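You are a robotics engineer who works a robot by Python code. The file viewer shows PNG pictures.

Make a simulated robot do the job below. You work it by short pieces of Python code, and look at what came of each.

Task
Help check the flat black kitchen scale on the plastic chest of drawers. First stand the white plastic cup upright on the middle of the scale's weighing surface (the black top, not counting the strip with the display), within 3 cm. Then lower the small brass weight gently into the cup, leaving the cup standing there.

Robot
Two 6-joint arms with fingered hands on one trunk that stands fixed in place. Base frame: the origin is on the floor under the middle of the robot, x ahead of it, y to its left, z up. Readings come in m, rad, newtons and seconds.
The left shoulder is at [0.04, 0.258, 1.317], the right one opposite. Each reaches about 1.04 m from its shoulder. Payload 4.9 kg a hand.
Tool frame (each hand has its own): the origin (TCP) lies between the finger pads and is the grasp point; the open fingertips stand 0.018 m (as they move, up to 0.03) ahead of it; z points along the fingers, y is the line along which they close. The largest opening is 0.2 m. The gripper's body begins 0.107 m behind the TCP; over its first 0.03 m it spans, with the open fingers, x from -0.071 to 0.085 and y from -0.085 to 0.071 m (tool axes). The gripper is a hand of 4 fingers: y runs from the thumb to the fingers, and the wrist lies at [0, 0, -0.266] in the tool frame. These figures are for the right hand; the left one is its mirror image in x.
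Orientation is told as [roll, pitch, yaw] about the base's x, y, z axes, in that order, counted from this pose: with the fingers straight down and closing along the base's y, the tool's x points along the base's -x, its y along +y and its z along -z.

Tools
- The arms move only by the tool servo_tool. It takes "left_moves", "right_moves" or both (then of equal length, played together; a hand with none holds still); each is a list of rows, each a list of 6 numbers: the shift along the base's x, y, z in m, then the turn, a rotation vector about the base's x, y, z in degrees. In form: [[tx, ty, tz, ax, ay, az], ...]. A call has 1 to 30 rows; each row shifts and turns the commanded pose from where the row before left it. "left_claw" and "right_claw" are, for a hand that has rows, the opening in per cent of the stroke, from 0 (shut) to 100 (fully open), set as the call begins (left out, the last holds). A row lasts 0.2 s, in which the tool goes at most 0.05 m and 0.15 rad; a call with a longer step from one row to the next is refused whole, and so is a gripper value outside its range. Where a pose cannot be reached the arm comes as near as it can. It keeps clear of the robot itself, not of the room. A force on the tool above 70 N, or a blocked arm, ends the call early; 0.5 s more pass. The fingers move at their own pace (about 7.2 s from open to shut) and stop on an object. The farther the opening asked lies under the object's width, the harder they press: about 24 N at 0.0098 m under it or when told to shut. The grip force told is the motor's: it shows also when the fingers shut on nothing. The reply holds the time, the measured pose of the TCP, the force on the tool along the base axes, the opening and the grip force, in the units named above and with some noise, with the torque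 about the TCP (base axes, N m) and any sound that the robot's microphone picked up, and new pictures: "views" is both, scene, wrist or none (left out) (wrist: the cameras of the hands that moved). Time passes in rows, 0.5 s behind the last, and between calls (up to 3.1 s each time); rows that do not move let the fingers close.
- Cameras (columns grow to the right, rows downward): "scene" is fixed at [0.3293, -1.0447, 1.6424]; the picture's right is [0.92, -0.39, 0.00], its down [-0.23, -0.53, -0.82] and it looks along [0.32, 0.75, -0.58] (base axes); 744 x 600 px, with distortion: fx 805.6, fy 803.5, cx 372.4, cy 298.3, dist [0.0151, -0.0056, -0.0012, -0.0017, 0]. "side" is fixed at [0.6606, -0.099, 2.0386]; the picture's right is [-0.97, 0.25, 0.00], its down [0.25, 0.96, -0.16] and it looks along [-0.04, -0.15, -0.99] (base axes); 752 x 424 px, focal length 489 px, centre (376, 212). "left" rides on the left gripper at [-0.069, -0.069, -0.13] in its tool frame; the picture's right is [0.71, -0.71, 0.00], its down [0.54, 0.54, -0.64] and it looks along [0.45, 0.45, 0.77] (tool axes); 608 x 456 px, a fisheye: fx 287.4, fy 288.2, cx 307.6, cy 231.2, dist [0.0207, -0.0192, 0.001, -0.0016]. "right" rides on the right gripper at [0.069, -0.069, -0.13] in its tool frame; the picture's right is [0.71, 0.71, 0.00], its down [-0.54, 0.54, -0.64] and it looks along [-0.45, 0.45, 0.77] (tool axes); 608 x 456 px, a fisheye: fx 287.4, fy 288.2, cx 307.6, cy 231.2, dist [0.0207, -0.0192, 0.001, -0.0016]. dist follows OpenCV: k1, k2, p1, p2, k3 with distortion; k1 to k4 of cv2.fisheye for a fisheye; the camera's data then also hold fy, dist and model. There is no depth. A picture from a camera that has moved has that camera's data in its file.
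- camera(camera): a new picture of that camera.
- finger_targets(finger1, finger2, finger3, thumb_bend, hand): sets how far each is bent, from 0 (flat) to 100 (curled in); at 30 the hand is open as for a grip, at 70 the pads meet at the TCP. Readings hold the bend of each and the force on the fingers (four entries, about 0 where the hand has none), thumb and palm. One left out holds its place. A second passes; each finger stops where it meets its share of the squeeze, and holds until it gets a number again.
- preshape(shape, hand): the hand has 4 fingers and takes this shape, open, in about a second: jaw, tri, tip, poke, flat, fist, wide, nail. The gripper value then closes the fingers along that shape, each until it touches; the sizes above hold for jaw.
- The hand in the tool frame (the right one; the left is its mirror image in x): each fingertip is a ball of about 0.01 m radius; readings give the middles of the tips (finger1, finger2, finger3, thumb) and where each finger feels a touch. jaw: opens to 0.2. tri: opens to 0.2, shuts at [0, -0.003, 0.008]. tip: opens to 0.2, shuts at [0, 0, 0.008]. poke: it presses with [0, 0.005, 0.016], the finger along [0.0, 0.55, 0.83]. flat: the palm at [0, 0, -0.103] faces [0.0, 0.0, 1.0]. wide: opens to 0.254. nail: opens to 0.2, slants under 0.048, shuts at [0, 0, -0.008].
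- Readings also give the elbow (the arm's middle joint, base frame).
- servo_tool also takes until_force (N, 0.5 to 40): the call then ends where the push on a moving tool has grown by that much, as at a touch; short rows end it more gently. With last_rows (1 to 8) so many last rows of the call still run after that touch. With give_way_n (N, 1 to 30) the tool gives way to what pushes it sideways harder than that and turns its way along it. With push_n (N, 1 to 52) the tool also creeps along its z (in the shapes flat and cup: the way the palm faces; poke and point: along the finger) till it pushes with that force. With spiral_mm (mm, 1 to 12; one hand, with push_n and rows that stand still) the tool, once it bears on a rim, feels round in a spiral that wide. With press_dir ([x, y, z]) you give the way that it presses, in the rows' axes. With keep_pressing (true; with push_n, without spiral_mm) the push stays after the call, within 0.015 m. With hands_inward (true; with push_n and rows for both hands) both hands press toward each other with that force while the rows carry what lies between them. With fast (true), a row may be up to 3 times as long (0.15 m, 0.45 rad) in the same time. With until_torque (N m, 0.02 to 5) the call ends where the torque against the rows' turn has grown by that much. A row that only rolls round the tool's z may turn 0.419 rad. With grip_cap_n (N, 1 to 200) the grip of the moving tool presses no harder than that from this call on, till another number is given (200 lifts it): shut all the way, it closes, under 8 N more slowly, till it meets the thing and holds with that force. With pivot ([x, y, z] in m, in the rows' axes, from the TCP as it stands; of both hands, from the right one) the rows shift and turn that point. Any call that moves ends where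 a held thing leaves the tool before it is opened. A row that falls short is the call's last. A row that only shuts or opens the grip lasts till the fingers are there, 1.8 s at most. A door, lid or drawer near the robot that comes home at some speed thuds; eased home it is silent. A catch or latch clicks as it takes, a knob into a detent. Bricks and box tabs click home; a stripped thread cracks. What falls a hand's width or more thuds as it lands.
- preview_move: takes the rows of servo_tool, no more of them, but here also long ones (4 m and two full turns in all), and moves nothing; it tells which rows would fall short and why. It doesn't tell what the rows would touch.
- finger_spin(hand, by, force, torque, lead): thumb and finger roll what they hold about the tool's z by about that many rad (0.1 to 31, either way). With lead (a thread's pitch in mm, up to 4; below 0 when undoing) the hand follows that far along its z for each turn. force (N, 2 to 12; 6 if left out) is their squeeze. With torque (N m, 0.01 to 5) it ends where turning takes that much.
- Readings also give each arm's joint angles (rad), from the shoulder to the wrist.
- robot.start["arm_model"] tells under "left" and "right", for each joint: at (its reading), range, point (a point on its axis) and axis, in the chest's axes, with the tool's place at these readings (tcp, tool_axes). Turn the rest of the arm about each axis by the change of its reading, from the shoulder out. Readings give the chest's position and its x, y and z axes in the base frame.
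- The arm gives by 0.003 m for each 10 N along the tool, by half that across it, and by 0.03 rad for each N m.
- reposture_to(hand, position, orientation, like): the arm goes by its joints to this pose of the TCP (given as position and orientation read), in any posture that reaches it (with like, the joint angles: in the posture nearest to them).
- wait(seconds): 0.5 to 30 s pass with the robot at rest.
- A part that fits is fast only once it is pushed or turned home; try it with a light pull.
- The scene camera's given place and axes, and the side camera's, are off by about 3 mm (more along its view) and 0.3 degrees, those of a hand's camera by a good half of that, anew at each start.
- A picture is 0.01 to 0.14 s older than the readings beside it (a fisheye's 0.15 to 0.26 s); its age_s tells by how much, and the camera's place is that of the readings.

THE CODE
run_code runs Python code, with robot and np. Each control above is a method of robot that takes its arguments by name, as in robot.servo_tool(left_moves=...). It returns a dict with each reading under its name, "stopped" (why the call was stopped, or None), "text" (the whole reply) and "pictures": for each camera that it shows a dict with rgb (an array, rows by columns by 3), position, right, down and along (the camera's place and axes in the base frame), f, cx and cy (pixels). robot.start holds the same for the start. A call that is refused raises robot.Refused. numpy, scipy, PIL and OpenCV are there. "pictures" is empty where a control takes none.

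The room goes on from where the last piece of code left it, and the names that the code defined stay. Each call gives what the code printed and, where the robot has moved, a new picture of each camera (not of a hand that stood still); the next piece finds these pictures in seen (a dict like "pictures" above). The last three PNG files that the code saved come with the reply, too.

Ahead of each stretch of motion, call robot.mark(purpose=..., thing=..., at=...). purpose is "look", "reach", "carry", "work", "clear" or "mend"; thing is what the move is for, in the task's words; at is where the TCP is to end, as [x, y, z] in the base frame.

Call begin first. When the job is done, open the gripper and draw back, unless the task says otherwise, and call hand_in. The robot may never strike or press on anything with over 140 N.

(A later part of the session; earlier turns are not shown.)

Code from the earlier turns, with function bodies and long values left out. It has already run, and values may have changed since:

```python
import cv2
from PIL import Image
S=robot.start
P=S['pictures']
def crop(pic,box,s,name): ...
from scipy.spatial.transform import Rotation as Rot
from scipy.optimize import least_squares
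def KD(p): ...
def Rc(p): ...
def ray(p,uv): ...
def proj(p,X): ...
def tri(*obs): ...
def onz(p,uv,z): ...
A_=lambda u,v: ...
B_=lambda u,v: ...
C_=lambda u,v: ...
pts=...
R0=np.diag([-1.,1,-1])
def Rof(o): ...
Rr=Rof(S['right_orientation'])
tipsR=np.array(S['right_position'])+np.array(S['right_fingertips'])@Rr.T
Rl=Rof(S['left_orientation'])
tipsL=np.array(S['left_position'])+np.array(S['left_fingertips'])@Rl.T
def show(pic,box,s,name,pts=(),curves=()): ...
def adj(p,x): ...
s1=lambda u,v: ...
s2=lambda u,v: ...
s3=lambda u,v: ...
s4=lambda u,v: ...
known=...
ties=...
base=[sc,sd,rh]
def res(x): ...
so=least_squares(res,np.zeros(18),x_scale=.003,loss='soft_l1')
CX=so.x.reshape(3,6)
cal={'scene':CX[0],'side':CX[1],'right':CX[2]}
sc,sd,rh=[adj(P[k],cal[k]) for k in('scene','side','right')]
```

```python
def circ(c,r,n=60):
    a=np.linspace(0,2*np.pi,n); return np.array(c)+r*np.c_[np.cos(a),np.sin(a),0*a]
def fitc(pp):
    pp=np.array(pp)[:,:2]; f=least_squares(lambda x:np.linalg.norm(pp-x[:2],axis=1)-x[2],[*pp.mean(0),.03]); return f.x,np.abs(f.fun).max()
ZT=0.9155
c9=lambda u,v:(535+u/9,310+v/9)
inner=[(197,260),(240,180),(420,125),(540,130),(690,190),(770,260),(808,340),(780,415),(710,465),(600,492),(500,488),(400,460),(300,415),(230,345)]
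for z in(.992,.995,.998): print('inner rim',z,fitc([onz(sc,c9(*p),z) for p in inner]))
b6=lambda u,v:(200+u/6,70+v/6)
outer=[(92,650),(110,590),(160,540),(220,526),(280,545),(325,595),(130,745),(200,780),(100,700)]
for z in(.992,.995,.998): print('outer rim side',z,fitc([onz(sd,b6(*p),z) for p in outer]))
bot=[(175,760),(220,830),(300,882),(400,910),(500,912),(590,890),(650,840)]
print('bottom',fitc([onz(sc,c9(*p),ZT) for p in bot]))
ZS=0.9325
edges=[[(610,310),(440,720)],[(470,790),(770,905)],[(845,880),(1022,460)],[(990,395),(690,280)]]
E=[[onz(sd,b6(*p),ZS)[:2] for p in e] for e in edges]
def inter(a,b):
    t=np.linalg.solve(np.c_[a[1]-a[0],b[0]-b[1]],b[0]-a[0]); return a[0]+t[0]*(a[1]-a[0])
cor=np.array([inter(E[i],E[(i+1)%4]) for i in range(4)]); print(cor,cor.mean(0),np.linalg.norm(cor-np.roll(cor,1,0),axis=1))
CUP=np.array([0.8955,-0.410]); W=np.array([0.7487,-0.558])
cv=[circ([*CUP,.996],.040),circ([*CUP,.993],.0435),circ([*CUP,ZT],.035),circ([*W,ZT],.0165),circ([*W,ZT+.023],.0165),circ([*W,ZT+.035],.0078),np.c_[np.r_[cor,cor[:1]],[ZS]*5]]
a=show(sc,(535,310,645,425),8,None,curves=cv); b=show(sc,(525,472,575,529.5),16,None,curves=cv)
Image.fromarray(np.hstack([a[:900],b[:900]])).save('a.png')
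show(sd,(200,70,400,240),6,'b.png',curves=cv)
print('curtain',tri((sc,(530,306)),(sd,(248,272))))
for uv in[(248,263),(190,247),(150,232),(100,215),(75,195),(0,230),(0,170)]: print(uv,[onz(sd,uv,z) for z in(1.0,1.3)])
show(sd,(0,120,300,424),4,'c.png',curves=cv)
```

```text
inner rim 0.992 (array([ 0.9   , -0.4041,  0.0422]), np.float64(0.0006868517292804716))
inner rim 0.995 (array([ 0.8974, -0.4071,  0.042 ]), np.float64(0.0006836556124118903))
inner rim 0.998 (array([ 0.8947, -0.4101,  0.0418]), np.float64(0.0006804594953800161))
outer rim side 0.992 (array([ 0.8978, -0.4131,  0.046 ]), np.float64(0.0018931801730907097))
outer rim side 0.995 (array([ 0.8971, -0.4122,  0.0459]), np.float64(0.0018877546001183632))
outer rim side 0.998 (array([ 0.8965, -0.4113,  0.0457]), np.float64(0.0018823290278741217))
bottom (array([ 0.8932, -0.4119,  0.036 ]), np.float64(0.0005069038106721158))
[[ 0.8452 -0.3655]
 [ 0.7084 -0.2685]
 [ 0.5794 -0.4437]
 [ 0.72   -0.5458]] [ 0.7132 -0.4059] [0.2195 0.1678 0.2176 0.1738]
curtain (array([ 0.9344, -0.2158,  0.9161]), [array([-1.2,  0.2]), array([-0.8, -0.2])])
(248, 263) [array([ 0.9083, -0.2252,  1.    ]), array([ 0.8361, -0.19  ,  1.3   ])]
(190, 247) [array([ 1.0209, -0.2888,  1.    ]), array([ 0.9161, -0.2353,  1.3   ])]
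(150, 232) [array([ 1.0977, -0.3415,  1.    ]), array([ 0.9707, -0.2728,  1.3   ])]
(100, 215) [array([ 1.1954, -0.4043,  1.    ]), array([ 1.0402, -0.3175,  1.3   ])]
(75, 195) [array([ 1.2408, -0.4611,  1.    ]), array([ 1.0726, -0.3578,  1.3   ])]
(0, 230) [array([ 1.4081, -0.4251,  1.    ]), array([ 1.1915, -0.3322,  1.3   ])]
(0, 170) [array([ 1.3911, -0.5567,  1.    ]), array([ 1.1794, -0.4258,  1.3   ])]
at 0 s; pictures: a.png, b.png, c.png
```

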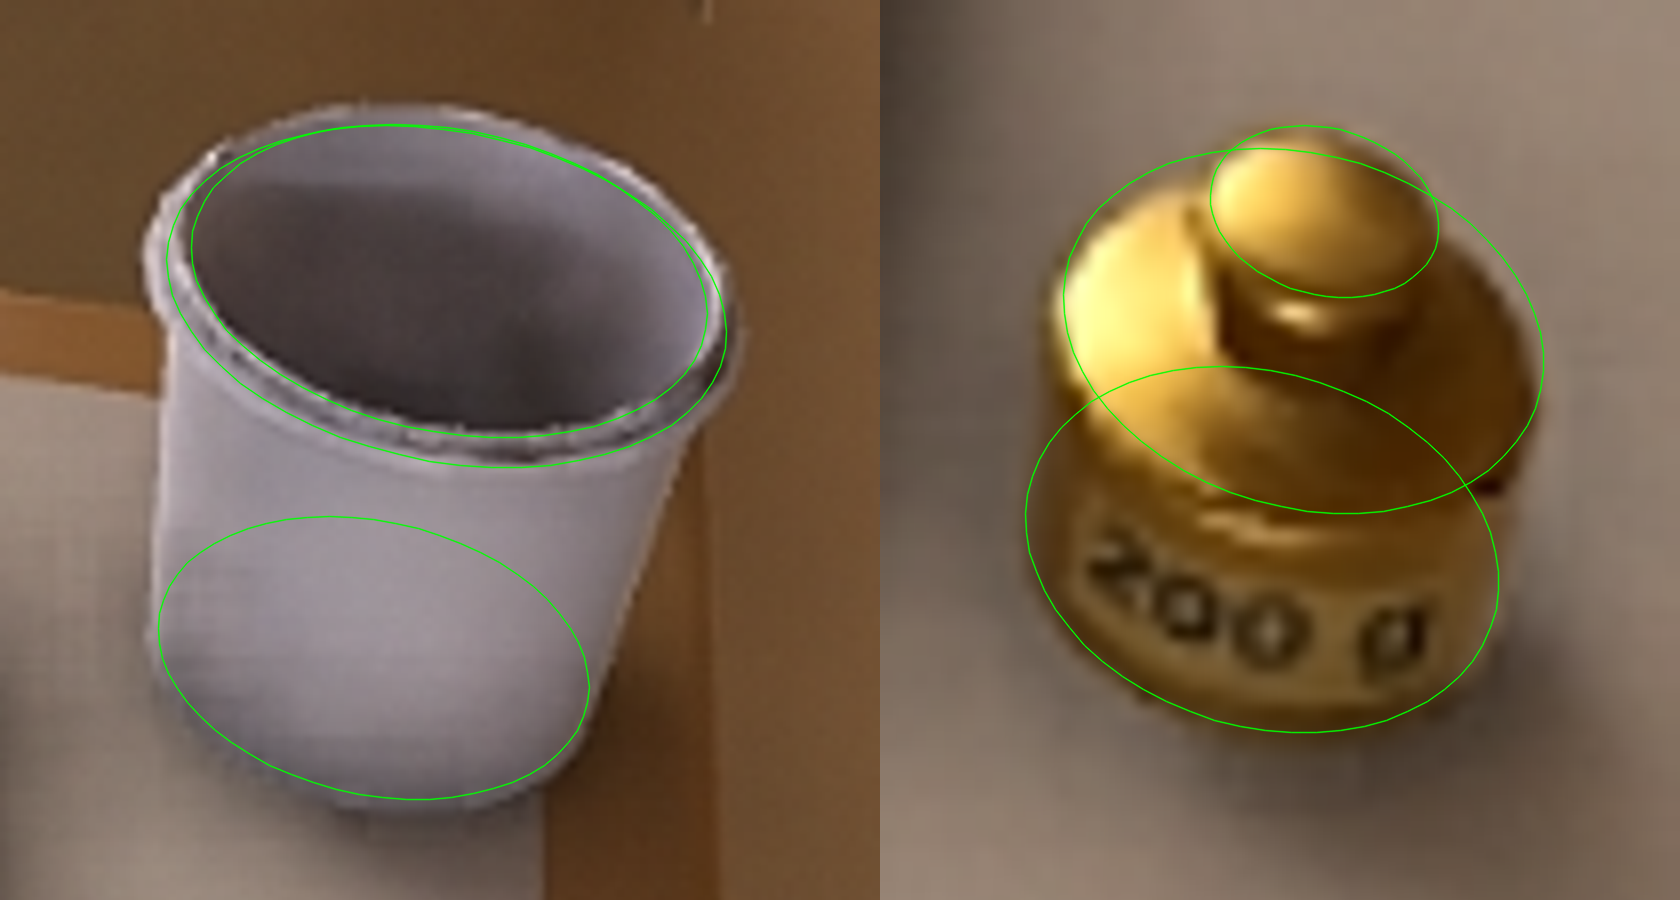

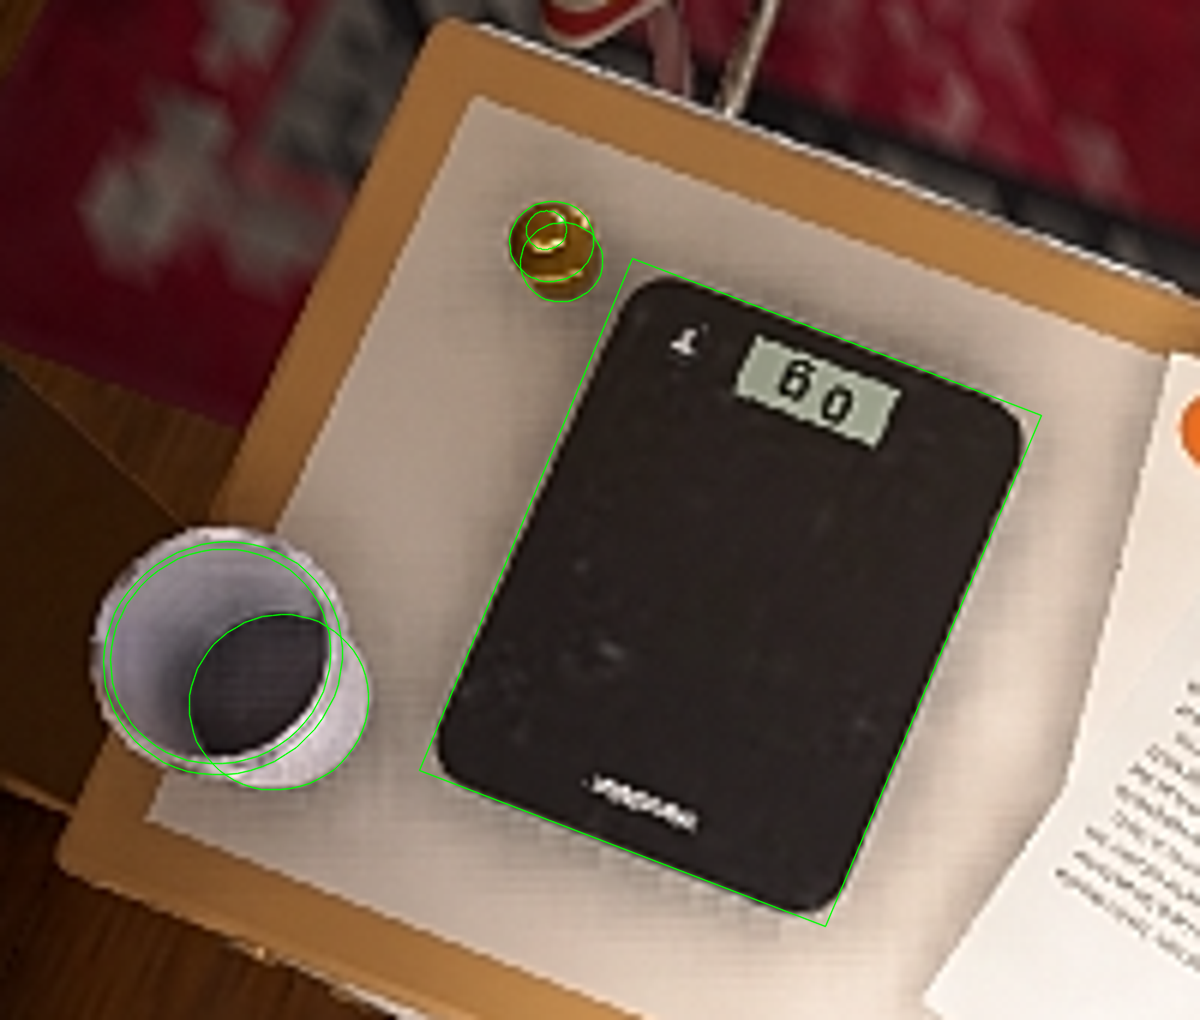

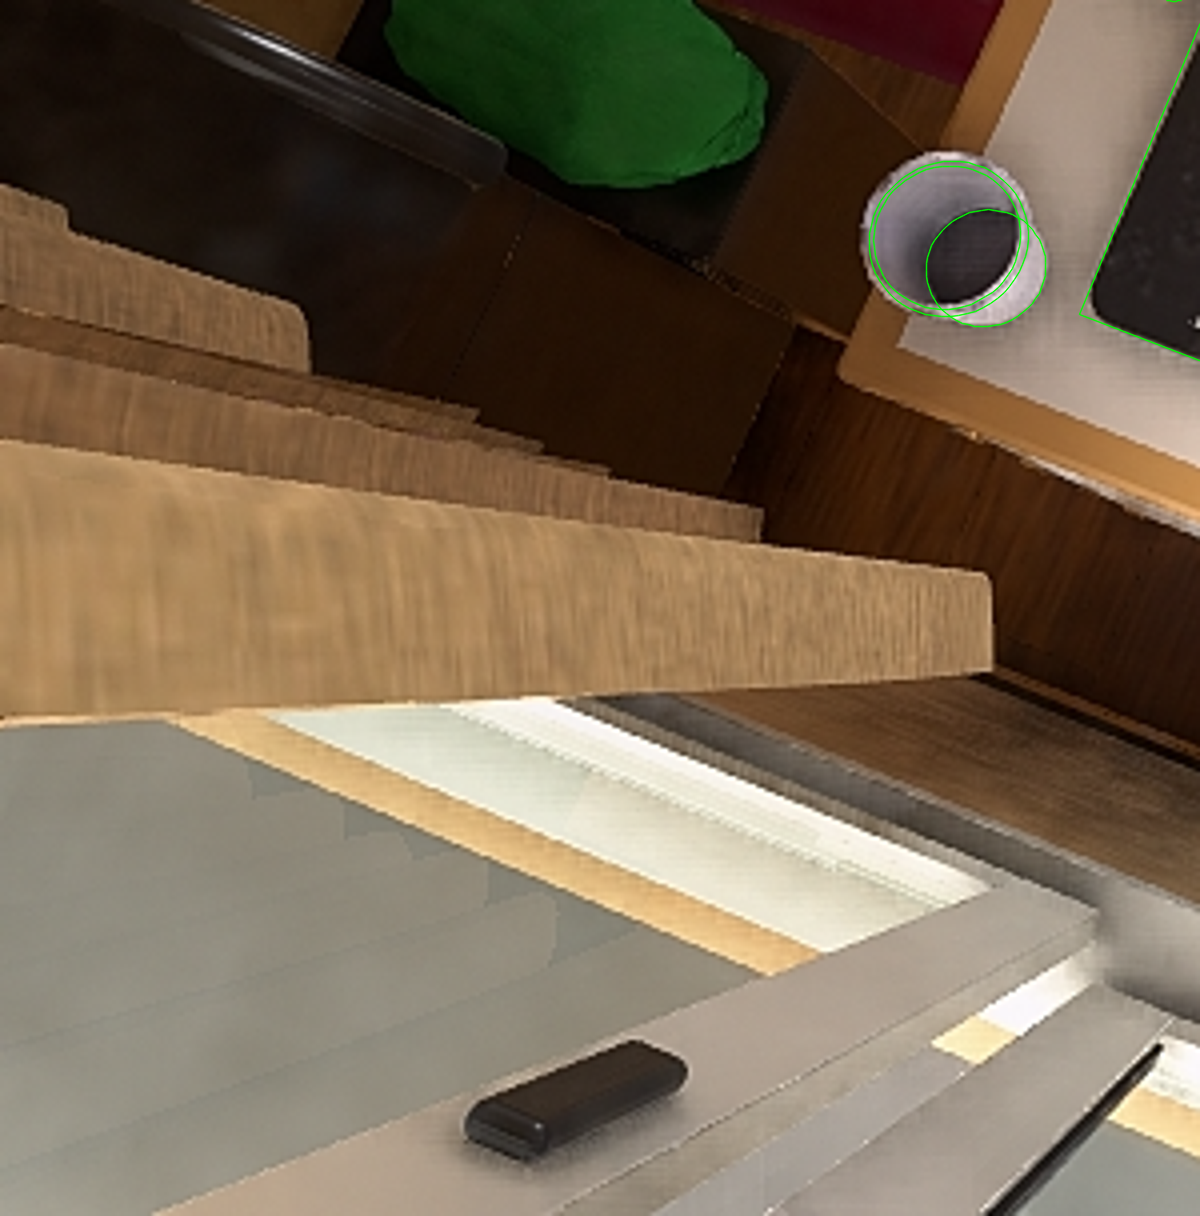

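```python
CUP=np.array([0.8945,-0.411]); W=np.array([0.748,-0.558])
p0=np.array(S['right_position'])
def onplane_tool(p,uv,pos,R,ax,val):
    o,d=ray(p,uv); o=R.T@(o-pos); d=R.T@d; return o+d*(val-o[ax])/d[ax]
for n,uv,y in[('base',(548,255),0),('pip',(714,482),-.013),('dip',(788,627),-.012),('tip',(823,698),0)]:
    print(n,onplane_tool(sc,s1(*uv),p0,Rr,1,y))
# finger 1 discs seen by hand camera (on the -y side)
for n,uv in[('pip',(1168,302)),('dip',(1099,146))]:
    for y in(-.011,-.013): print(n,y,onplane_tool(P['right'],s4(*uv),p0,Rr,1,y))
for n,uv in[('tpip',(78,302)),('tdip',(140,146))]:
    for y in(.011,.013): print(n,y,onplane_tool(P['right'],s4(*uv),p0,Rr,0,y))
AM=S['arm_model']['right']; chest=np.array([0,0,1.317])
def fk(q):
    R=np.eye(3); t=np.zeros(3); pts=[]
    for i in range(7):
        a=np.array(AM['axis'][i]); p=np.array(AM['point'][i]); pts.append(R@p+t+chest)
        if np.linalg.norm(a)<.5: continue
        Ri=Rot.from_rotvec(a/np.linalg.norm(a)*(q[i]-AM['at'][i])).as_matrix()
        t=t+R@(p-Ri@p); R=R@Ri
    return R@np.array(AM['tcp'])+t+chest,R@np.array(AM['tool_axes']).T,np.array(pts)
rng=np.array(AM['range']); idx=[0,1,3,4,5,6]
def ik(p,R,q0):
    def full(x): q=np.zeros(7); q[idx]=x; return q
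    def f(x):
        a,b,_=fk(full(x)); return np.r_[a-p,.3*Rot.from_matrix(b@R.T).as_rotvec()]
    s=least_squares(f,np.clip(np.array(q0)[idx],rng[idx,0]+1e-4,rng[idx,1]-1e-4),bounds=(rng[idx,0],rng[idx,1])); return full(s.x),np.linalg.norm(s.fun)
def Rlean(yaw,lean,az):
    ax=np.array([np.sin(np.radians(az)),-np.cos(np.radians(az)),0])
    return Rot.from_rotvec(ax*np.radians(lean)).as_matrix()@Rof([0,0,np.radians(yaw)])
q0=S['right_joint angles']
for lean in(20,25,30,35,40,45):
    q,e=ik(np.array([*CUP,.975]),Rlean(-28,lean,-10),q0); print('cup',lean,q,round(e,4),fk(q)[2][3])
for lean in(0,5,10,15,20):
    q,e=ik(np.array([*W,.955]),Rlean(-28,lean,-23),q0); print('w',lean,q,round(e,4),fk(q)[2][3])
for lean in(-15,-10,-5,0,15,35):
    q,e=ik(np.array([.726,-.388,.975]),Rlean(-28,lean,-10),q0); print('s',lean,q,round(e,4),fk(q)[2][3])
```

```text
base [-0.0583  0.     -0.1086]
pip [-0.0934 -0.013  -0.0595]
dip [-0.1062 -0.012  -0.0205]
tip [-0.1091  0.      0.0071]
pip -0.011 [ 0.0897 -0.011  -0.0586]
pip -0.013 [ 0.089  -0.013  -0.0612]
dip -0.011 [ 0.1019 -0.011  -0.0235]
dip -0.013 [ 0.1008 -0.013  -0.0273]
tpip 0.011 [ 0.011  -0.088  -0.0553]
tpip 0.013 [ 0.013  -0.0873 -0.0578]
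tdip 0.011 [ 0.011  -0.1014 -0.0198]
tdip 0.013 [ 0.013  -0.1002 -0.0235]
cup 20 [-0.9356  2.5656  0.      1.5156 -1.4949 -0.1009  3.002 ] 0.1935 [ 0.3113 -0.4614  1.4762]
cup 25 [-0.947   2.5656  0.      1.494  -1.4833 -0.1335  3.002 ] 0.1793 [ 0.3131 -0.4614  1.4731]
cup 30 [-0.9599  2.5656  0.      1.4711 -1.469  -0.1687  3.002 ] 0.167 [ 0.3151 -0.4614  1.4696]
cup 35 [-0.9745  2.5656  0.      1.4469 -1.4518 -0.2065  3.002 ] 0.1569 [ 0.3173 -0.4614  1.4656]
cup 40 [-0.9907  2.5656  0.      1.4232 -1.4152 -0.2476  2.9853] 0.1494 [ 0.3197 -0.4614  1.4611]
cup 45 [-1.0008  2.5656  0.      1.4443 -1.0787 -0.3048  2.6649] 0.1437 [ 0.3211 -0.4614  1.4583]
w 0 [-1.1437  2.5656  0.      0.963  -0.4013  1.0371  1.3112] 0.0735 [ 0.3384 -0.4614  1.4168]
w 5 [-1.1091  2.5656  0.      1.0359 -0.4074  0.908   1.3802] 0.0625 [ 0.3347 -0.4614  1.427 ]
w 10 [-1.0781  2.5656  0.      1.1072 -0.4242  0.7775  1.4594] 0.0522 [ 0.3312 -0.4614  1.4361]
w 15 [-1.0514  2.5656  0.      1.1767 -0.4577  0.6456  1.5553] 0.0426 [ 0.3279 -0.4614  1.4438]
w 20 [-1.0294  2.5656  0.      1.2439 -0.5205  0.5131  1.6801] 0.0338 [ 0.3251 -0.4614  1.4501]
s -15 [-0.8967  2.5656  0.      1.3713 -0.4231  1.022   1.4633] 0.1615 [ 0.3049 -0.4614  1.4867]
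s -10 [-0.8743  2.5656  0.      1.4174 -0.4148  0.9172  1.5011] 0.1496 [ 0.3011 -0.4614  1.4926]
s -5 [-0.8541  2.5656  0.      1.4633 -0.4101  0.8112  1.5423] 0.138 [ 0.2975 -0.4614  1.4978]
s 0 [-0.8362  2.5656  0.      1.5089 -0.4103  0.7035  1.5884] 0.1268 [ 0.2942 -0.4614  1.5024]
s 15 [-0.7989  2.5656  0.      1.6429 -0.4814  0.3672  1.7996] 0.0961 [ 0.2871 -0.4614  1.5118]
s 35 [-0.8016  2.5656  0.      1.7326 -1.5706  0.0525  3.002 ] 0.0699 [ 0.2876 -0.4614  1.5111]
at 0 s; pictures: none, as the robot has not moved
```

```python
rs=np.random.RandomState(0)
def allik(p,R,n=40):
    out=[]
    for _ in range(n):
        q,e=ik(p,R,rs.uniform(rng[:,0],rng[:,1]))
        if e<5e-4 and not any(np.abs(q-o).max()<.05 for o in out): out.append(q)
    return sorted(out,key=lambda q:tuple(np.round(q[[1,4]],1)))
print('start'); 
for q in allik(p0,Rr): print('   ',q,fk(q)[2][3])
for nm,p,R in [('cup30',[*CUP,.975],Rlean(-10,30,-10)),('cup35',[*CUP,.975],Rlean(-10,35,-10)),('cup45',[*CUP,.975],Rlean(-10,45,-10)),('w0',[*W,.955],Rlean(-28,0,-23)),('w5',[*W,.955],Rlean(-28,5,-23)),('w15',[*W,.955],Rlean(-28,15,-23)),('s0',[.726,-.388,.975],Rlean(-28,0,-10)),('s15',[.726,-.388,.975],Rlean(-28,15,-10)),('s35',[.726,-.388,.99],Rlean(-10,35,-10))]:
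    print(nm)
    for q in allik(np.array(p),R,25): print('   ',q,fk(q)[2][3])
```

```text
start
    [ 0.4066  2.0569  0.      2.2116 -1.6109  1.9978  1.9501] [ 0.0012 -0.588   1.49  ]
    [ 0.4066  2.0576  0.      2.2116  2.8523 -1.9975  0.1295] [ 0.0011 -0.5879  1.4902]
cup30
    [ 1.0345  0.1889  0.      0.7298  0.5105 -1.4812 -1.1097] [ 0.3718 -0.3281  1.1579]
    [1.0346 0.189  0.     0.7295 2.7946 1.4808 1.1741] [ 0.3718 -0.3282  1.1579]
cup35
    [ 0.9373  0.1947  0.      0.8738  0.5003 -1.4311 -1.1129] [ 0.3544 -0.3302  1.1267]
    [0.9373 0.1948 0.     0.8735 2.8219 1.4307 1.2084] [ 0.3544 -0.3303  1.1267]
cup45
    [ 0.7841  0.2039  0.      1.0662  0.4431 -1.2644 -1.1407] [ 0.3212 -0.3336  1.0814]
w0
w5
    [ 1.0678  0.4217  0.      0.6453  0.8801 -2.0406 -0.7376] [ 0.3541 -0.4108  1.1816]
    [1.0678 0.4217 0.     0.645  2.6544 2.0402 1.0365] [ 0.3541 -0.4108  1.1816]
w15
    [ 0.8433  0.4597  0.      1.001   0.9325 -1.9876 -0.6882] [ 0.3115 -0.4236  1.1191]
    [0.8433 0.4598 0.     1.0008 2.764  1.9871 1.1431] [ 0.3115 -0.4236  1.1191]
s0
    [ 0.914   0.2168  0.      1.0366  1.1774 -2.5642 -0.1658] [ 0.3486 -0.3383  1.1204]
    [0.914  0.2169 0.     1.0365 2.2494 2.5638 0.9061] [ 0.3486 -0.3384  1.1204]
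s15
    [ 0.7002  0.2492  0.      1.3864  1.0375 -2.315  -0.2959] [ 0.298  -0.3501  1.0616]
    [0.7002 0.2493 0.     1.3862 2.4775 2.3146 1.1439] [ 0.298  -0.3501  1.0616]
s35
    [ 0.4608  0.2986  0.      1.7067  0.8054 -1.8984 -0.7768] [ 0.2279 -0.3678  1.0121]
    [0.4608 0.2987 0.     1.7064 2.7282 1.898  1.1457] [ 0.2279 -0.3679  1.0121]
at 0 s; pictures: none, as the robot has not moved
```

```python
nW=np.array([.58,.815,0])
print('chest corners',[onz(sd,uv,ZT) for uv in[(274,73),(210,213),(474,320),(527,168)]])
print('stone',tri((sc,(261,303)),(sd,(425,284))))
def rows_to(pa,Ra,pb,Rb,n):
    rv=Rot.from_matrix(Rb@Ra.T).as_rotvec(degrees=True)
    return [list(np.r_[(np.array(pb)-pa)/n,rv/n]) for _ in range(n)]
for yaw in(-190,-100,-10):
    Rg=Rlean(yaw,32,-10); G=np.array([*CUP,.982])-Rg[:,2]*.018
    pre=G-Rg[:,2]*.16
    qg,e=ik(pre,Rg,[.8,.25,0,1.2,.6,-1.8,-1.0-np.radians(yaw+10)]); print(yaw,G,pre,qg,e)
    for t in np.linspace(0,1,9):
        q=np.array(q0)*(1-t)+qg*t; a,b,pp=fk(q); d=(pre-p0)/np.linalg.norm(pre-p0); off=(a-p0)-d*((a-p0)@d)
        print('   ',a,b[:,2],'off %.3f wall %.3f'%(np.linalg.norm(off),a@nW),'elbow',pp[3])
    print(robot.preview_move(right_moves=rows_to(p0,Rr,pre,Rg,10))['text'])
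```

```text
chest corners [array([ 0.7719, -0.6707,  0.9155]), array([ 0.9903, -0.3702,  0.9155]), array([0.4632, 0.015 , 0.9155]), array([ 0.2451, -0.291 ,  0.9155])]
stone (array([ 0.5513, -0.0895,  0.946 ]), [array([0.4, 0. ]), array([0.3, 0. ])])
-190 [ 0.8851 -0.4093  0.9973] [ 0.8016 -0.3946  1.133 ] [ 0.9035  0.2373  0.      1.3895  0.8881 -2.1654  2.4156] 3.850920491306743e-13
    [ 0.3513 -0.4     1.2686] [-0.0006 -0.0001 -1.    ] off 0.002 wall -0.122 elbow [-0.0004 -0.5845  1.4963]
    [ 0.4631 -0.3212  1.3283] [ 0.3655  0.4794 -0.7979] off 0.120 wall 0.007 elbow [ 0.0238 -0.6171  1.4226]
    [ 0.5466 -0.2912  1.4666] [ 0.6013  0.7612 -0.243 ] off 0.269 wall 0.080 elbow [ 0.0597 -0.6308  1.3484]
    [ 0.601  -0.3642  1.6072] [0.6936 0.6173 0.3713] off 0.399 wall 0.052 elbow [ 0.1051 -0.6249  1.2785]
    [ 0.651  -0.5123  1.6539] [0.7314 0.1285 0.6698] off 0.470 wall -0.040 elbow [ 0.1571 -0.5997  1.2177]
    [ 0.7163 -0.6391  1.5689] [ 0.7924 -0.3633  0.4899] off 0.462 wall -0.105 elbow [ 0.2116 -0.5565  1.1694]
    [ 0.7838 -0.6566  1.3996] [ 0.8405 -0.5417 -0.0124] off 0.361 wall -0.080 elbow [ 0.2641 -0.4976  1.1362]
    [ 0.8181 -0.554   1.2342] [ 0.763  -0.3728 -0.5281] off 0.189 wall 0.023 elbow [ 0.3101 -0.4261  1.1192]
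    [ 0.8016 -0.3946  1.133 ] [ 0.5219 -0.0921 -0.848 ] off 0.000 wall 0.143 elbow [ 0.3451 -0.3458  1.1183]
right hand would fall short: row 5, 6, 7, 8, 9, 10 (row 5: joint 6 at its end (1 is at the shoulder); short by 0.045 m and 0.297 rad; another posture of the arm reaches the last pose)
right fingertips at the last pose, as now bent (base frame): [[0.897, -0.411, 1.186], [0.787, -0.502, 1.128], [0.715, -0.378, 1.07], [0.825, -0.286, 1.128]]
-100 [ 0.8851 -0.4093  0.9973] [ 0.8016 -0.3946  1.133 ] [ 0.9032  0.2371  0.      1.39    0.8881 -2.1656  0.8451] 8.232003481814889e-09
    [ 0.3513 -0.4     1.2686] [-0.0006 -0.0001 -1.    ] off 0.002 wall -0.122 elbow [-0.0004 -0.5845  1.4963]
    [ 0.4631 -0.3211  1.3283] [ 0.3654  0.4794 -0.7979] off 0.120 wall 0.007 elbow [ 0.0238 -0.6171  1.4226]
    [ 0.5466 -0.2911  1.4666] [ 0.6012  0.7612 -0.2431] off 0.269 wall 0.080 elbow [ 0.0597 -0.6308  1.3483]
    [ 0.601  -0.3641  1.6071] [0.6936 0.6174 0.3713] off 0.399 wall 0.052 elbow [ 0.1052 -0.6249  1.2785]
    [ 0.651  -0.5122  1.6539] [0.7314 0.1286 0.6697] off 0.470 wall -0.040 elbow [ 0.1571 -0.5997  1.2176]
    [ 0.7163 -0.639   1.5689] [ 0.7925 -0.3632  0.4899] off 0.462 wall -0.105 elbow [ 0.2116 -0.5565  1.1693]
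    [ 0.7838 -0.6565  1.3996] [ 0.8406 -0.5416 -0.0125] off 0.361 wall -0.080 elbow [ 0.2641 -0.4976  1.1361]
    [ 0.818  -0.5539  1.2342] [ 0.763  -0.3727 -0.5281] off 0.189 wall 0.023 elbow [ 0.31   -0.4261  1.1191]
    [ 0.8016 -0.3946  1.133 ] [ 0.5219 -0.092  -0.848 ] off 0.000 wall 0.143 elbow [ 0.3451 -0.3457  1.1182]
right hand would fall short: row 6, 7, 8, 9, 10 (row 6: joint 2 at its end (1 is at the shoulder); short by 0.048 m and 0.14 rad; another posture of the arm reaches the last pose)
right fingertips at the last pose, as now bent (base frame): [[0.825, -0.287, 1.128], [0.897, -0.411, 1.186], [0.786, -0.502, 1.128], [0.714, -0.378, 1.07]]
-10 [ 0.8851 -0.4093  0.9973] [ 0.8016 -0.3946  1.133 ] [ 0.9028  0.2374  0.      1.3904  0.8886 -2.1658 -0.7255] 7.616756373310954e-09
    [ 0.3513 -0.4     1.2686] [-0.0006 -0.0001 -1.    ] off 0.002 wall -0.122 elbow [-0.0004 -0.5845  1.4963]
    [ 0.4631 -0.3211  1.3283] [ 0.3654  0.4794 -0.7979] off 0.120 wall 0.007 elbow [ 0.0238 -0.6171  1.4226]
    [ 0.5466 -0.2911  1.4666] [ 0.6011  0.7613 -0.2431] off 0.269 wall 0.080 elbow [ 0.0597 -0.6308  1.3484]
    [ 0.6009 -0.364   1.6071] [0.6935 0.6175 0.3712] off 0.399 wall 0.052 elbow [ 0.1051 -0.6249  1.2785]
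    [ 0.6509 -0.512   1.6539] [0.7315 0.1287 0.6696] off 0.470 wall -0.040 elbow [ 0.1571 -0.5997  1.2176]
    [ 0.7162 -0.6389  1.5689] [ 0.7927 -0.3631  0.4898] off 0.461 wall -0.105 elbow [ 0.2115 -0.5566  1.1693]
    [ 0.7837 -0.6564  1.3997] [ 0.8406 -0.5415 -0.0126] off 0.361 wall -0.080 elbow [ 0.264  -0.4977  1.1361]
    [ 0.818  -0.5539  1.2342] [ 0.763  -0.3727 -0.5282] off 0.189 wall 0.023 elbow [ 0.3099 -0.4262  1.119 ]
    [ 0.8016 -0.3946  1.133 ] [ 0.5219 -0.092  -0.8481] off 0.000 wall 0.143 elbow [ 0.345  -0.3458  1.1181]
right hand would fall short: row 4, 5, 6, 7, 8, 9, 10 (row 4: joint 2 at its end (1 is at the shoulder); short by 0.021 m and 0.035 rad; another posture of the arm reaches the last pose)
right fingertips at the last pose, as now bent (base frame): [[0.715, -0.379, 1.07], [0.825, -0.287, 1.128], [0.897, -0.411, 1.186], [0.786, -0.503, 1.128]]
at 0 s; pictures: scene, side
```

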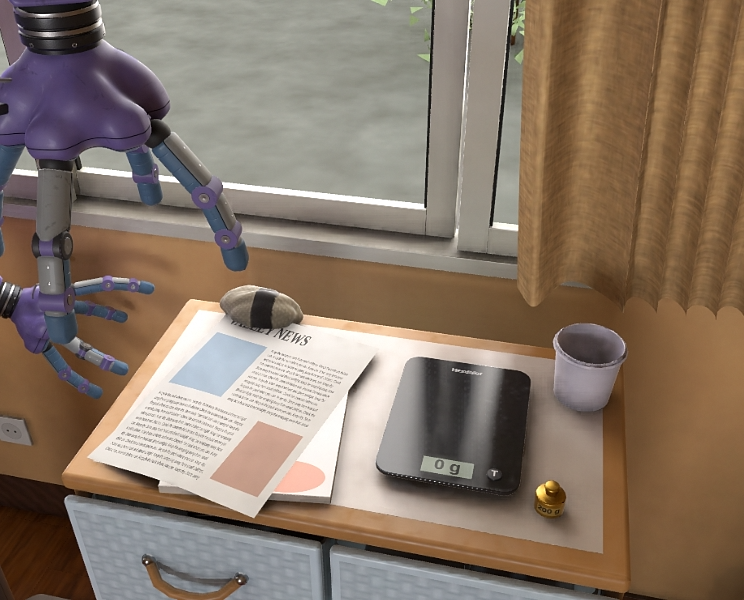

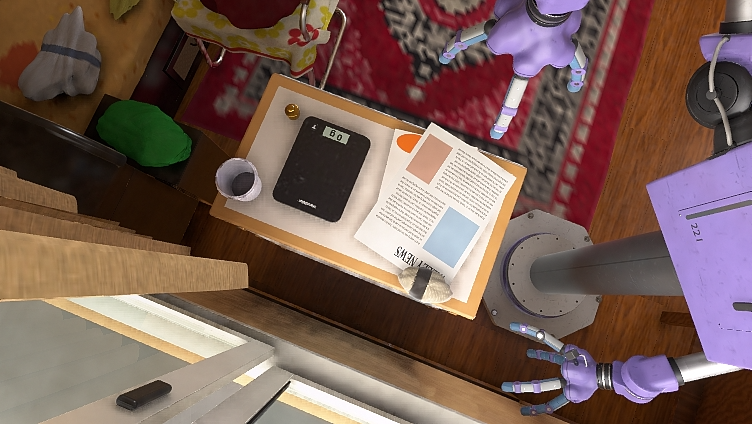

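```python
def eul(R): return Rot.from_matrix(R@R0.T).as_euler('xyz')
def brief(r):
    for k in ('stopped','clock','right_position','right_orientation','right_ft_force','right_torque','right_gripper_width','right_gripper_force','right_shape','right_bend','right_finger forces','right_fingertips','right_joint angles','right_elbow'):
        print(k,r.get(k))
    ex=[k for k in r if k not in S and not k.startswith('left')]
    for k in ex: print(k,r[k])
Rg=Rlean(-190,31,-10); G=np.array([*CUP,.982])-Rg[:,2]*.019
print(ik(G,Rg,[1,.2,0,.8,.5,-1.5,2]))
pre=G-Rg[:,2]*.22
qg,e=ik(pre,Rg,[.9,.25,0,1.3,.9,-2.1,2.4]); print(pre,qg,e,eul(Rg))
robot.mark(purpose='reach',thing='white plastic cup',at=G.tolist())
try:
    r=robot.reposture_to(hand='right',position=pre.tolist(),orientation=eul(Rg).tolist(),like=qg.tolist()); print(r['text'])
except robot.Refused as ex: print('refused',ex)
```

```text
(array([ 0.9884,  0.1957,  0.    ,  0.8668,  0.5549, -1.5758,  2.0788]), np.float64(8.203287949231952e-09))
[ 0.7733 -0.3896  1.1869] [ 0.9557  0.2444  0.      1.4702  1.068  -2.4238  2.5925] 3.5581634708578363e-09 [-0.      0.5411  2.9671]
refused it found no way there; nothing moved
at 0 s; pictures: scene, side
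```

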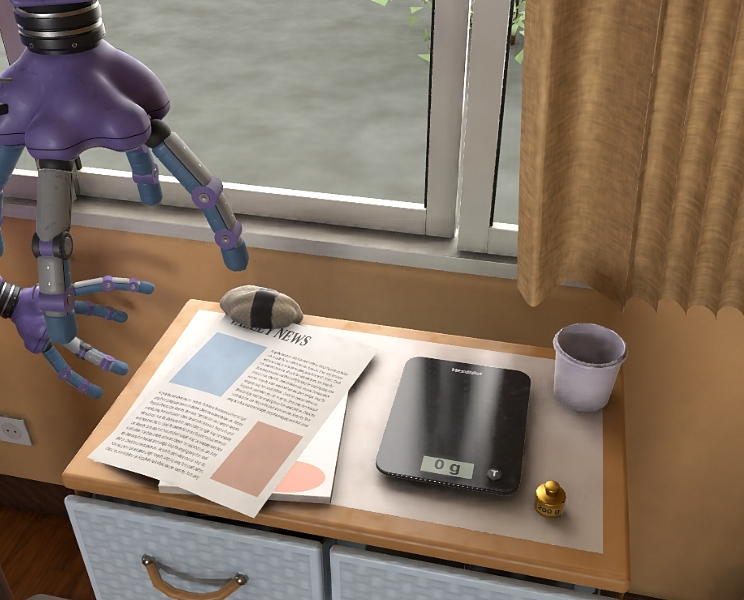

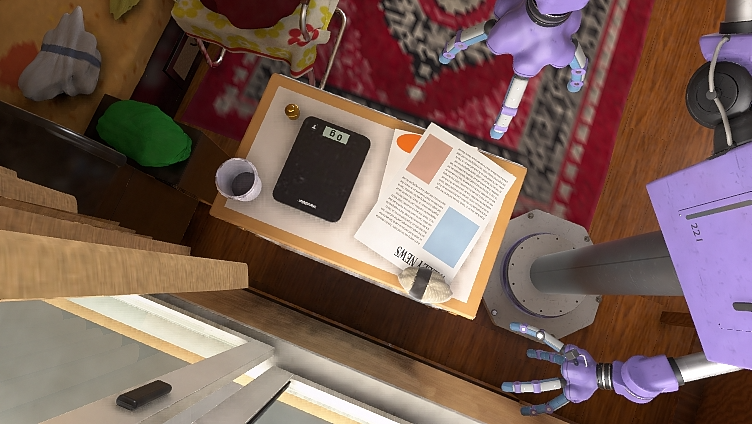

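```python
from scipy.optimize import minimize
AX=[np.array(a)/max(np.linalg.norm(a),1e-9) for a in AM['axis']]; PT=[np.array(p) for p in AM['point']]
KX=[np.array([[0,-a[2],a[1]],[a[2],0,-a[0]],[-a[1],a[0],0]]) for a in AX]; TA=np.array(AM['tool_axes']).T; TC=np.array(AM['tcp'])
def fk(q):
    R=np.eye(3); t=np.zeros(3); pts=[]
    for i in range(7):
        pts.append(R@PT[i]+t+chest)
        if i==2: continue
        th=q[i]-AM['at'][i]; Ri=np.eye(3)+np.sin(th)*KX[i]+(1-np.cos(th))*KX[i]@KX[i]
        t=t+R@(PT[i]-Ri@PT[i]); R=R@Ri
    return R@TC+t+chest,R@TA,np.array(pts)
def seg(qa,qb,n=11):
    F=[fk(qa*(1-t)+qb*t) for t in np.linspace(0,1,n)]; X=np.array([f[0] for f in F])
    L=np.linalg.norm(np.diff(X,axis=0),axis=1).sum()
    A=sum(np.arccos(np.clip((np.trace(F[i][1].T@F[i+1][1])-1)/2,-1,1)) for i in range(n-1))
    d=X[-1]-X[0]; tt=np.clip((X-X[0])@d/(d@d),0,1); off=np.linalg.norm(X-X[0]-np.outer(tt,d),axis=1).max()
    return L,A,off,min(X[0,2],X[-1,2])-X[:,2].min(),F
U,_,V=np.linalg.svd(TA); TA=U@V
qs=np.array(q0)
for back in(.16,.2):
  pre=G-Rg[:,2]*back; qg,e=ik(pre,Rg,[.9,.25,0,1.3,.9,-2.1,2.4])
  def cost(x):
    q=np.zeros(7); q[idx]=x; a=seg(qs,q); b=seg(q,qg)
    return a[0]+b[0]+.15*(a[1]+b[1])+10*max(0,a[2]-.16)+10*max(0,b[2]-.16)+10*max(0,a[3]-.02)+10*max(0,b[3]-.02)+10*max(0,1.15-fk(q)[0][2])
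  outs=[]
  for x0 in([-.5,2.3,1.8,-1.2,.3,2.5],[-.2,1.8,1.8,0,-.8,2.5],[0,2,2,1,-1,1],[0,2,2,0,0,2],[.3,1.5,2,1.5,-1.8,2]):
    s=minimize(cost,x0,bounds=list(zip(rng[idx,0]+.08,rng[idx,1]-.08)),method='SLSQP'); q=np.zeros(7); q[idx]=s.x; outs.append((s.fun,q))
    print(back,round(s.fun,3),q,fk(q)[0],fk(q)[1][:,2],np.round(seg(qs,q)[:4],2),np.round(seg(q,qg)[:4],2))
```

```text
0.16 1.513 [ 0.1763 -0.2767  0.      1.8766 -1.7387 -0.156   2.1956] [ 0.7355 -0.2377  1.2374] [ 0.8736 -0.2154  0.4363] [0.49 2.98 0.06 0.  ] [0.29 1.9  0.04 0.02]
0.16 1.517 [ 0.1925 -0.2831  0.      1.8659 -1.6215 -0.1531  2.1007] [ 0.7418 -0.2333  1.2391] [ 0.8796 -0.21    0.4269] [0.5  3.03 0.07 0.  ] [0.28 1.84 0.04 0.02]
0.16 1.735 [-0.0406  1.1452  0.      2.3535  0.6869 -0.0462  1.7506] [ 0.5724 -0.1957  1.3162] [0.7403 0.6321 0.2291] [0.54 2.81 0.16 0.02] [0.5  1.79 0.11 0.  ]
0.16 1.515 [ 0.2003 -0.2109  0.      1.841  -1.5886 -0.1406  2.1304] [ 0.7504 -0.2423  1.2283] [ 0.8881 -0.1752  0.4248] [0.5  2.97 0.07 0.  ] [0.28 1.87 0.04 0.02]
0.16 1.619 [-0.1336  0.7217  0.      2.2344 -0.0716  0.0127  1.912 ] [ 0.6099 -0.25    1.2492] [0.8364 0.4133 0.3601] [0.52 2.83 0.16 0.02] [0.41 1.81 0.07 0.02]
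0.2 1.555 [ 0.2396 -0.0083  0.      1.8585 -1.2211 -0.0149  2.0661] [ 0.7508 -0.2596  1.2667] [ 0.8664 -0.0144  0.4992] [0.51 2.94 0.09 0.02] [0.31 1.95 0.07 0.02]
0.2 1.582 [ 0.1833  0.5483  0.      1.6908 -0.7089  0.7164  1.8414] [ 0.6987 -0.2967  1.2247] [0.6722 0.5572 0.4876] [0.43 2.44 0.09 0.  ] [0.44 2.33 0.13 0.02]
0.2 1.66 [-0.121   1.0394  0.      2.3059  0.0914 -0.2163  1.7662] [ 0.6127 -0.2505  1.2496] [0.8784 0.4528 0.153 ] [0.52 2.64 0.16 0.02] [0.46 1.92 0.12 0.02]
0.2 1.576 [ 0.04    0.6335  0.      1.6624 -0.7252  1.0239  1.7845] [ 0.6316 -0.2875  1.15  ] [0.5575 0.7123 0.4263] [0.37 2.28 0.07 0.  ] [0.49 2.46 0.13 0.01]
0.2 1.681 [-0.0117  1.0843  0.      2.3497  0.5922 -0.0931  1.8094] [ 0.5802 -0.203   1.3266] [0.76   0.5967 0.2575] [0.55 2.82 0.16 0.02] [0.45 1.78 0.09 0.  ]
at 0 s; pictures: none, as the robot has not moved
```

```python
c0=np.array([0.2451,-0.291]); e1=np.array([0.8113,-0.5847]); e2=np.array([0.5847,0.8113])
def dchest(X):
    X=np.atleast_2d(X); a=(X[:,:2]-c0)@e1; b=(X[:,:2]-c0)@e2
    return np.sqrt(np.maximum(0,np.maximum(-a,a-.65))**2+np.maximum(0,np.maximum(-b,b-.375))**2+np.maximum(0,X[:,2]-.93)**2)
def clr(F): return min(dchest(np.linspace(f[2][3],f[2][5],8)).min() for f in F)
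pre=G-Rg[:,2]*.15; qg,e=ik(pre,Rg,[.9,.25,0,1.3,.9,-2.1,2.4])
def cost(x):
    q=np.zeros(7); q[idx]=x; a=seg(qs,q); b=seg(q,qg)
    return a[0]+b[0]+.15*(a[1]+b[1])+10*max(0,a[2]-.17)+10*max(0,a[3]-.025)+10*max(0,b[3]-.02)+10*max(0,1.15-fk(q)[0][2])+10*max(0,.15-clr(a[4]+b[4]))
bd=list(zip(rng[idx,0]+.08,rng[idx,1]-.08)); bd[1]=(.3,1.15); bd[4]=(-2.6,-.35)
outs=[]
for x0 in([.2,.5,1.8,-1.2,-.4,2.2],[-.2,1.,1.8,0,-.8,2.5],[0,1,2,1,-1,1],[.3,1.1,2,1.5,-1.8,2],[.4,.4,1.4,-.5,-.4,2]):
    s=minimize(cost,x0,bounds=bd,method='SLSQP'); q=np.zeros(7); q[idx]=s.x; outs.append((s.fun,q))
    print(round(s.fun,3),q,fk(q)[0],fk(q)[1][:,2],np.round(seg(qs,q)[:4],2),np.round(seg(q,qg)[:4],2),clr(seg(qs,q)[4]))
qv=min(outs,key=lambda o:o[0])[1]
for f in seg(qs,qv)[4]+seg(qv,qg)[4]: print(f[0],f[1][:,2],'wall %.2f'%(f[0]@nW),f[2][3],f[2][5])
```

```text
1.699 [-0.1308  0.8218  0.      2.2027 -0.6003 -0.35    2.2913] [ 0.6478 -0.3394  1.2301] [0.9501 0.1481 0.2745] [0.52 2.68 0.17 0.01] [0.48 1.97 0.18 0.02] 0.21442289593965294
1.677 [-0.1478  0.828   0.      2.3788  0.0211 -0.35    2.2022] [ 0.6002 -0.2466  1.2514] [0.9154 0.3435 0.2099] [0.55 2.92 0.17 0.02] [0.44 1.67 0.1  0.01] 0.23869649750556052
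1.695 [-0.0699  0.8193  0.      2.4272  0.6304 -0.35    1.7855] [ 0.5747 -0.1914  1.2858] [0.8348 0.5098 0.2079] [0.59 3.09 0.17 0.03] [0.4  1.56 0.05 0.  ] 0.25361334351618964
1.715 [-0.0314  0.7815  0.      2.4317  0.6316 -0.35    2.0798] [ 0.5737 -0.19    1.3105] [0.8242 0.5023 0.2616] [0.6  3.19 0.17 0.02] [0.41 1.55 0.05 0.  ] 0.25204038151816593
1.735 [-0.0972  0.9189  0.      2.1009 -0.7072 -0.35    2.1259] [ 0.6737 -0.3878  1.2272] [0.9589 0.1115 0.2608] [0.52 2.53 0.16 0.  ] [0.52 2.16 0.21 0.02] 0.22315581087314873
[ 0.3513 -0.4     1.2686] [-0.0006 -0.0002 -1.    ] wall -0.12 [-0.0004 -0.5845  1.4963] [ 0.3514 -0.3998  1.5343]
[ 0.3783 -0.3394  1.2389] [ 0.0445  0.2407 -0.9696] wall -0.06 [ 0.0237 -0.6044  1.4587] [ 0.3664 -0.4033  1.4965]
[ 0.3987 -0.274   1.2274] [ 0.0777  0.4893 -0.8686] wall 0.01 [ 0.0442 -0.619   1.417 ] [ 0.3779 -0.4039  1.4582]
[ 0.4157 -0.2134  1.2352] [ 0.1117  0.7102 -0.6951] wall 0.07 [ 0.0604 -0.628   1.3722] [ 0.3859 -0.4021  1.4199]
[ 0.4338 -0.1666  1.2587] [ 0.1623  0.8704 -0.4648] wall 0.12 [ 0.0718 -0.6312  1.3253] [ 0.3905 -0.3978  1.3823]
[ 0.4563 -0.1398  1.2902] [ 0.2425  0.9473 -0.2093] wall 0.15 [ 0.0781 -0.6286  1.2774] [ 0.3917 -0.3915  1.3458]
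[ 0.4848 -0.1353  1.3192] [0.3571 0.9336 0.031 ] wall 0.17 [ 0.0791 -0.6202  1.2297] [ 0.3898 -0.3833  1.311 ]
[ 0.5181 -0.1507  1.3355] [0.5003 0.8386 0.2155] wall 0.18 [ 0.075  -0.6062  1.1833] [ 0.385  -0.3735  1.2783]
[ 0.5522 -0.1801  1.3312] [0.6563 0.6863 0.3133] wall 0.17 [ 0.066  -0.5868  1.1393] [ 0.3777 -0.3625  1.248 ]
[ 0.5815 -0.2151  1.3027] [0.8026 0.5097 0.3099] wall 0.16 [ 0.0526 -0.5622  1.0987] [ 0.3682 -0.3505  1.2205]
[ 0.6002 -0.2466  1.2514] [0.9154 0.3435 0.2099] wall 0.15 [ 0.0352 -0.5329  1.0625] [ 0.3569 -0.3378  1.1958]
[ 0.6002 -0.2466  1.2514] [0.9154 0.3435 0.2099] wall 0.15 [ 0.0352 -0.5329  1.0625] [ 0.3569 -0.3378  1.1958]
[ 0.6522 -0.3131  1.2398] [0.9763 0.1609 0.145 ] wall 0.12 [ 0.0618 -0.5174  1.0476] [ 0.3928 -0.3559  1.2014]
[ 0.6929 -0.3733  1.2238] [ 0.9985 -0.0034  0.0555] wall 0.10 [ 0.0915 -0.5009  1.0365] [ 0.4276 -0.3724  1.2092]
[ 0.7243 -0.4227  1.2036] [ 0.9891 -0.1357 -0.057 ] wall 0.08 [ 0.1236 -0.4836  1.0299] [ 0.4615 -0.3867  1.2189]
[ 0.7486 -0.4583  1.1809] [ 0.9557 -0.2274 -0.1866] wall 0.06 [ 0.1574 -0.4655  1.0281] [ 0.4947 -0.3979  1.2306]
[ 0.7676 -0.4786  1.1579] [ 0.9049 -0.2754 -0.3245] wall 0.06 [ 0.1921 -0.4467  1.0314] [ 0.5272 -0.4055  1.2443]
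[ 0.7826 -0.4837  1.1377] [ 0.8413 -0.2821 -0.4611] wall 0.06 [ 0.2269 -0.4272  1.0399] [ 0.5591 -0.4088  1.2603]
[ 0.7941 -0.4751  1.1228] [ 0.7679 -0.255  -0.5877] wall 0.07 [ 0.2608 -0.407   1.0536] [ 0.5902 -0.4074  1.2791]
[ 0.8024 -0.4554  1.1154] [ 0.6864 -0.2051 -0.6976] wall 0.09 [ 0.2931 -0.3864  1.0725] [ 0.6201 -0.401   1.3009]
[ 0.8073 -0.4279  1.1166] [ 0.5987 -0.1456 -0.7876] wall 0.12 [ 0.3229 -0.3653  1.0962] [ 0.6483 -0.3892  1.326 ]
[ 0.8088 -0.3959  1.1269] [ 0.5072 -0.0894 -0.8572] wall 0.15 [ 0.3495 -0.3438  1.1242] [ 0.6741 -0.3722  1.3547]
at 0 s; pictures: none, as the robot has not moved
```

```python
from scipy.spatial.transform import Slerp
def ease(n):
    t=np.linspace(0,1,n+1); v=np.minimum(1,np.minimum((t[:-1]+.5/n)/.25,(1-t[:-1]-.5/n)/.25)); return np.r_[0,np.cumsum(v)/v.sum()]
def line(pa,Ra,pb,Rb,n,ctrl=None,s=None):
    s=ease(n) if s is None else s; s=np.clip(s,0,1)
    Rs=Slerp([0,1],Rot.from_matrix([Ra,Rb]))(s).as_matrix()
    C=[np.array(pa)]+[np.array(c) for c in (ctrl or [])]+[np.array(pb)]
    def bez(t):
        c=C
        while len(c)>1: c=[a*(1-t)+b*t for a,b in zip(c,c[1:])]
        return c[0]
    return [(bez(t),R) for t,R in zip(s,Rs)]
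def rows(path):
    out=[[float(v) for v in np.r_[b[0]-a[0],Rot.from_matrix(b[1]@a[1].T).as_rotvec(degrees=True)]] for a,b in zip(path,path[1:])]
    o=np.array(out); assert np.linalg.norm(o[:,:3],axis=1).max()<.05 and np.linalg.norm(o[:,3:],axis=1).max()<8.59,(np.linalg.norm(o[:,:3],axis=1).max(),np.linalg.norm(o[:,3:],axis=1).max())
    return out
def track(path,q):
    Q=[np.array(q)];E=[]
    for p,R in path:
        q,e=ik(p,R,Q[-1]);Q.append(q);E.append(e)
    return np.array(Q[1:]),max(E)
qv=np.array([-0.15,0.84,0,2.33,-0.1,-0.38,2.25]); pv,Rv,_=fk(qv); print(pv,Rv[:,2],seg(qs,qv)[:4])
path=line(pv,Rv,pre,Rg,15); Q,e=track(path,qv); print(Q,e,clr([fk(q) for q in Q])); rows(path)
assert e<1e-3 and np.abs(np.diff(Q,axis=0)).max()<.45 and np.abs(Q[-1]-qg).max()<.02
robot.mark(purpose='reach',thing='white plastic cup',at=G.tolist())
r=robot.reposture_to(hand='right',position=pv.tolist(),orientation=eul(Rv).tolist(),like=qv.tolist()); brief(r)
pa,Ra=np.array(r['right_position']),Rof(r['right_orientation'])
path=line(pv,Rv,pre,Rg,15); Q,e=track(path,r['right_joint angles'])
pvw=robot.preview_move(right_moves=rows(path))['text']; print(pvw)
if r['stopped'] is None and e<1e-3 and 'fall short' not in pvw:
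    r=robot.servo_tool(right_moves=rows(path),right_claw=60,grip_cap_n=6); brief(r); cur=path[-1]
```

```text
[ 0.6184 -0.2774  1.2346] [0.9433 0.2724 0.1895] (np.float64(0.552289884248969), np.float64(2.8845763821691484), np.float64(0.1760825285460593), np.float64(0.007372415311517333))
[[-0.15    0.84    0.      2.33   -0.1    -0.38    2.25  ]
 [-0.1416  0.8332  0.      2.3298 -0.0476 -0.4007  2.2136]
 [-0.1146  0.8103  0.      2.3282  0.0899 -0.4672  2.1249]
 [-0.0645  0.7655  0.      2.3213  0.2673 -0.5906  2.0292]
 [ 0.0146  0.6927  0.      2.3018  0.4419 -0.7802  1.9668]
 [ 0.1073  0.6094  0.      2.267   0.5681 -0.9925  1.9561]
 [ 0.2045  0.5287  0.      2.2168  0.6547 -1.202   1.9801]
 [ 0.3033  0.4563  0.      2.1503  0.7166 -1.3993  2.0252]
 [ 0.4021  0.3949  0.      2.0673  0.7632 -1.579   2.0832]
 [ 0.5001  0.3451  0.      1.9672  0.8002 -1.7384  2.1485]
 [ 0.5978  0.3058  0.      1.8495  0.8307 -1.8762  2.2165]
 [ 0.6966  0.2753  0.      1.7126  0.8548 -1.991   2.2831]
 [ 0.7917  0.2533  0.      1.5649  0.8694 -2.0756  2.3397]
 [ 0.8632  0.2406  0.      1.4453  0.8731 -2.1205  2.3741]
 [ 0.9082  0.2339  0.      1.3665  0.8714 -2.1401  2.3913]
 [ 0.9238  0.2319  0.      1.3389  0.8701 -2.1453  2.3963]] 1.0643180502689213e-08 0.12260859572831864
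Traceback (most recent call last):
  File "code13", line 27, in <module>
    r=robot.reposture_to(hand='right',position=pv.tolist(),orientation=eul(Rv).tolist(),like=qv.tolist()); brief(r)
Refused: it found no way there; nothing moved
at 0 s; pictures: scene, side
```

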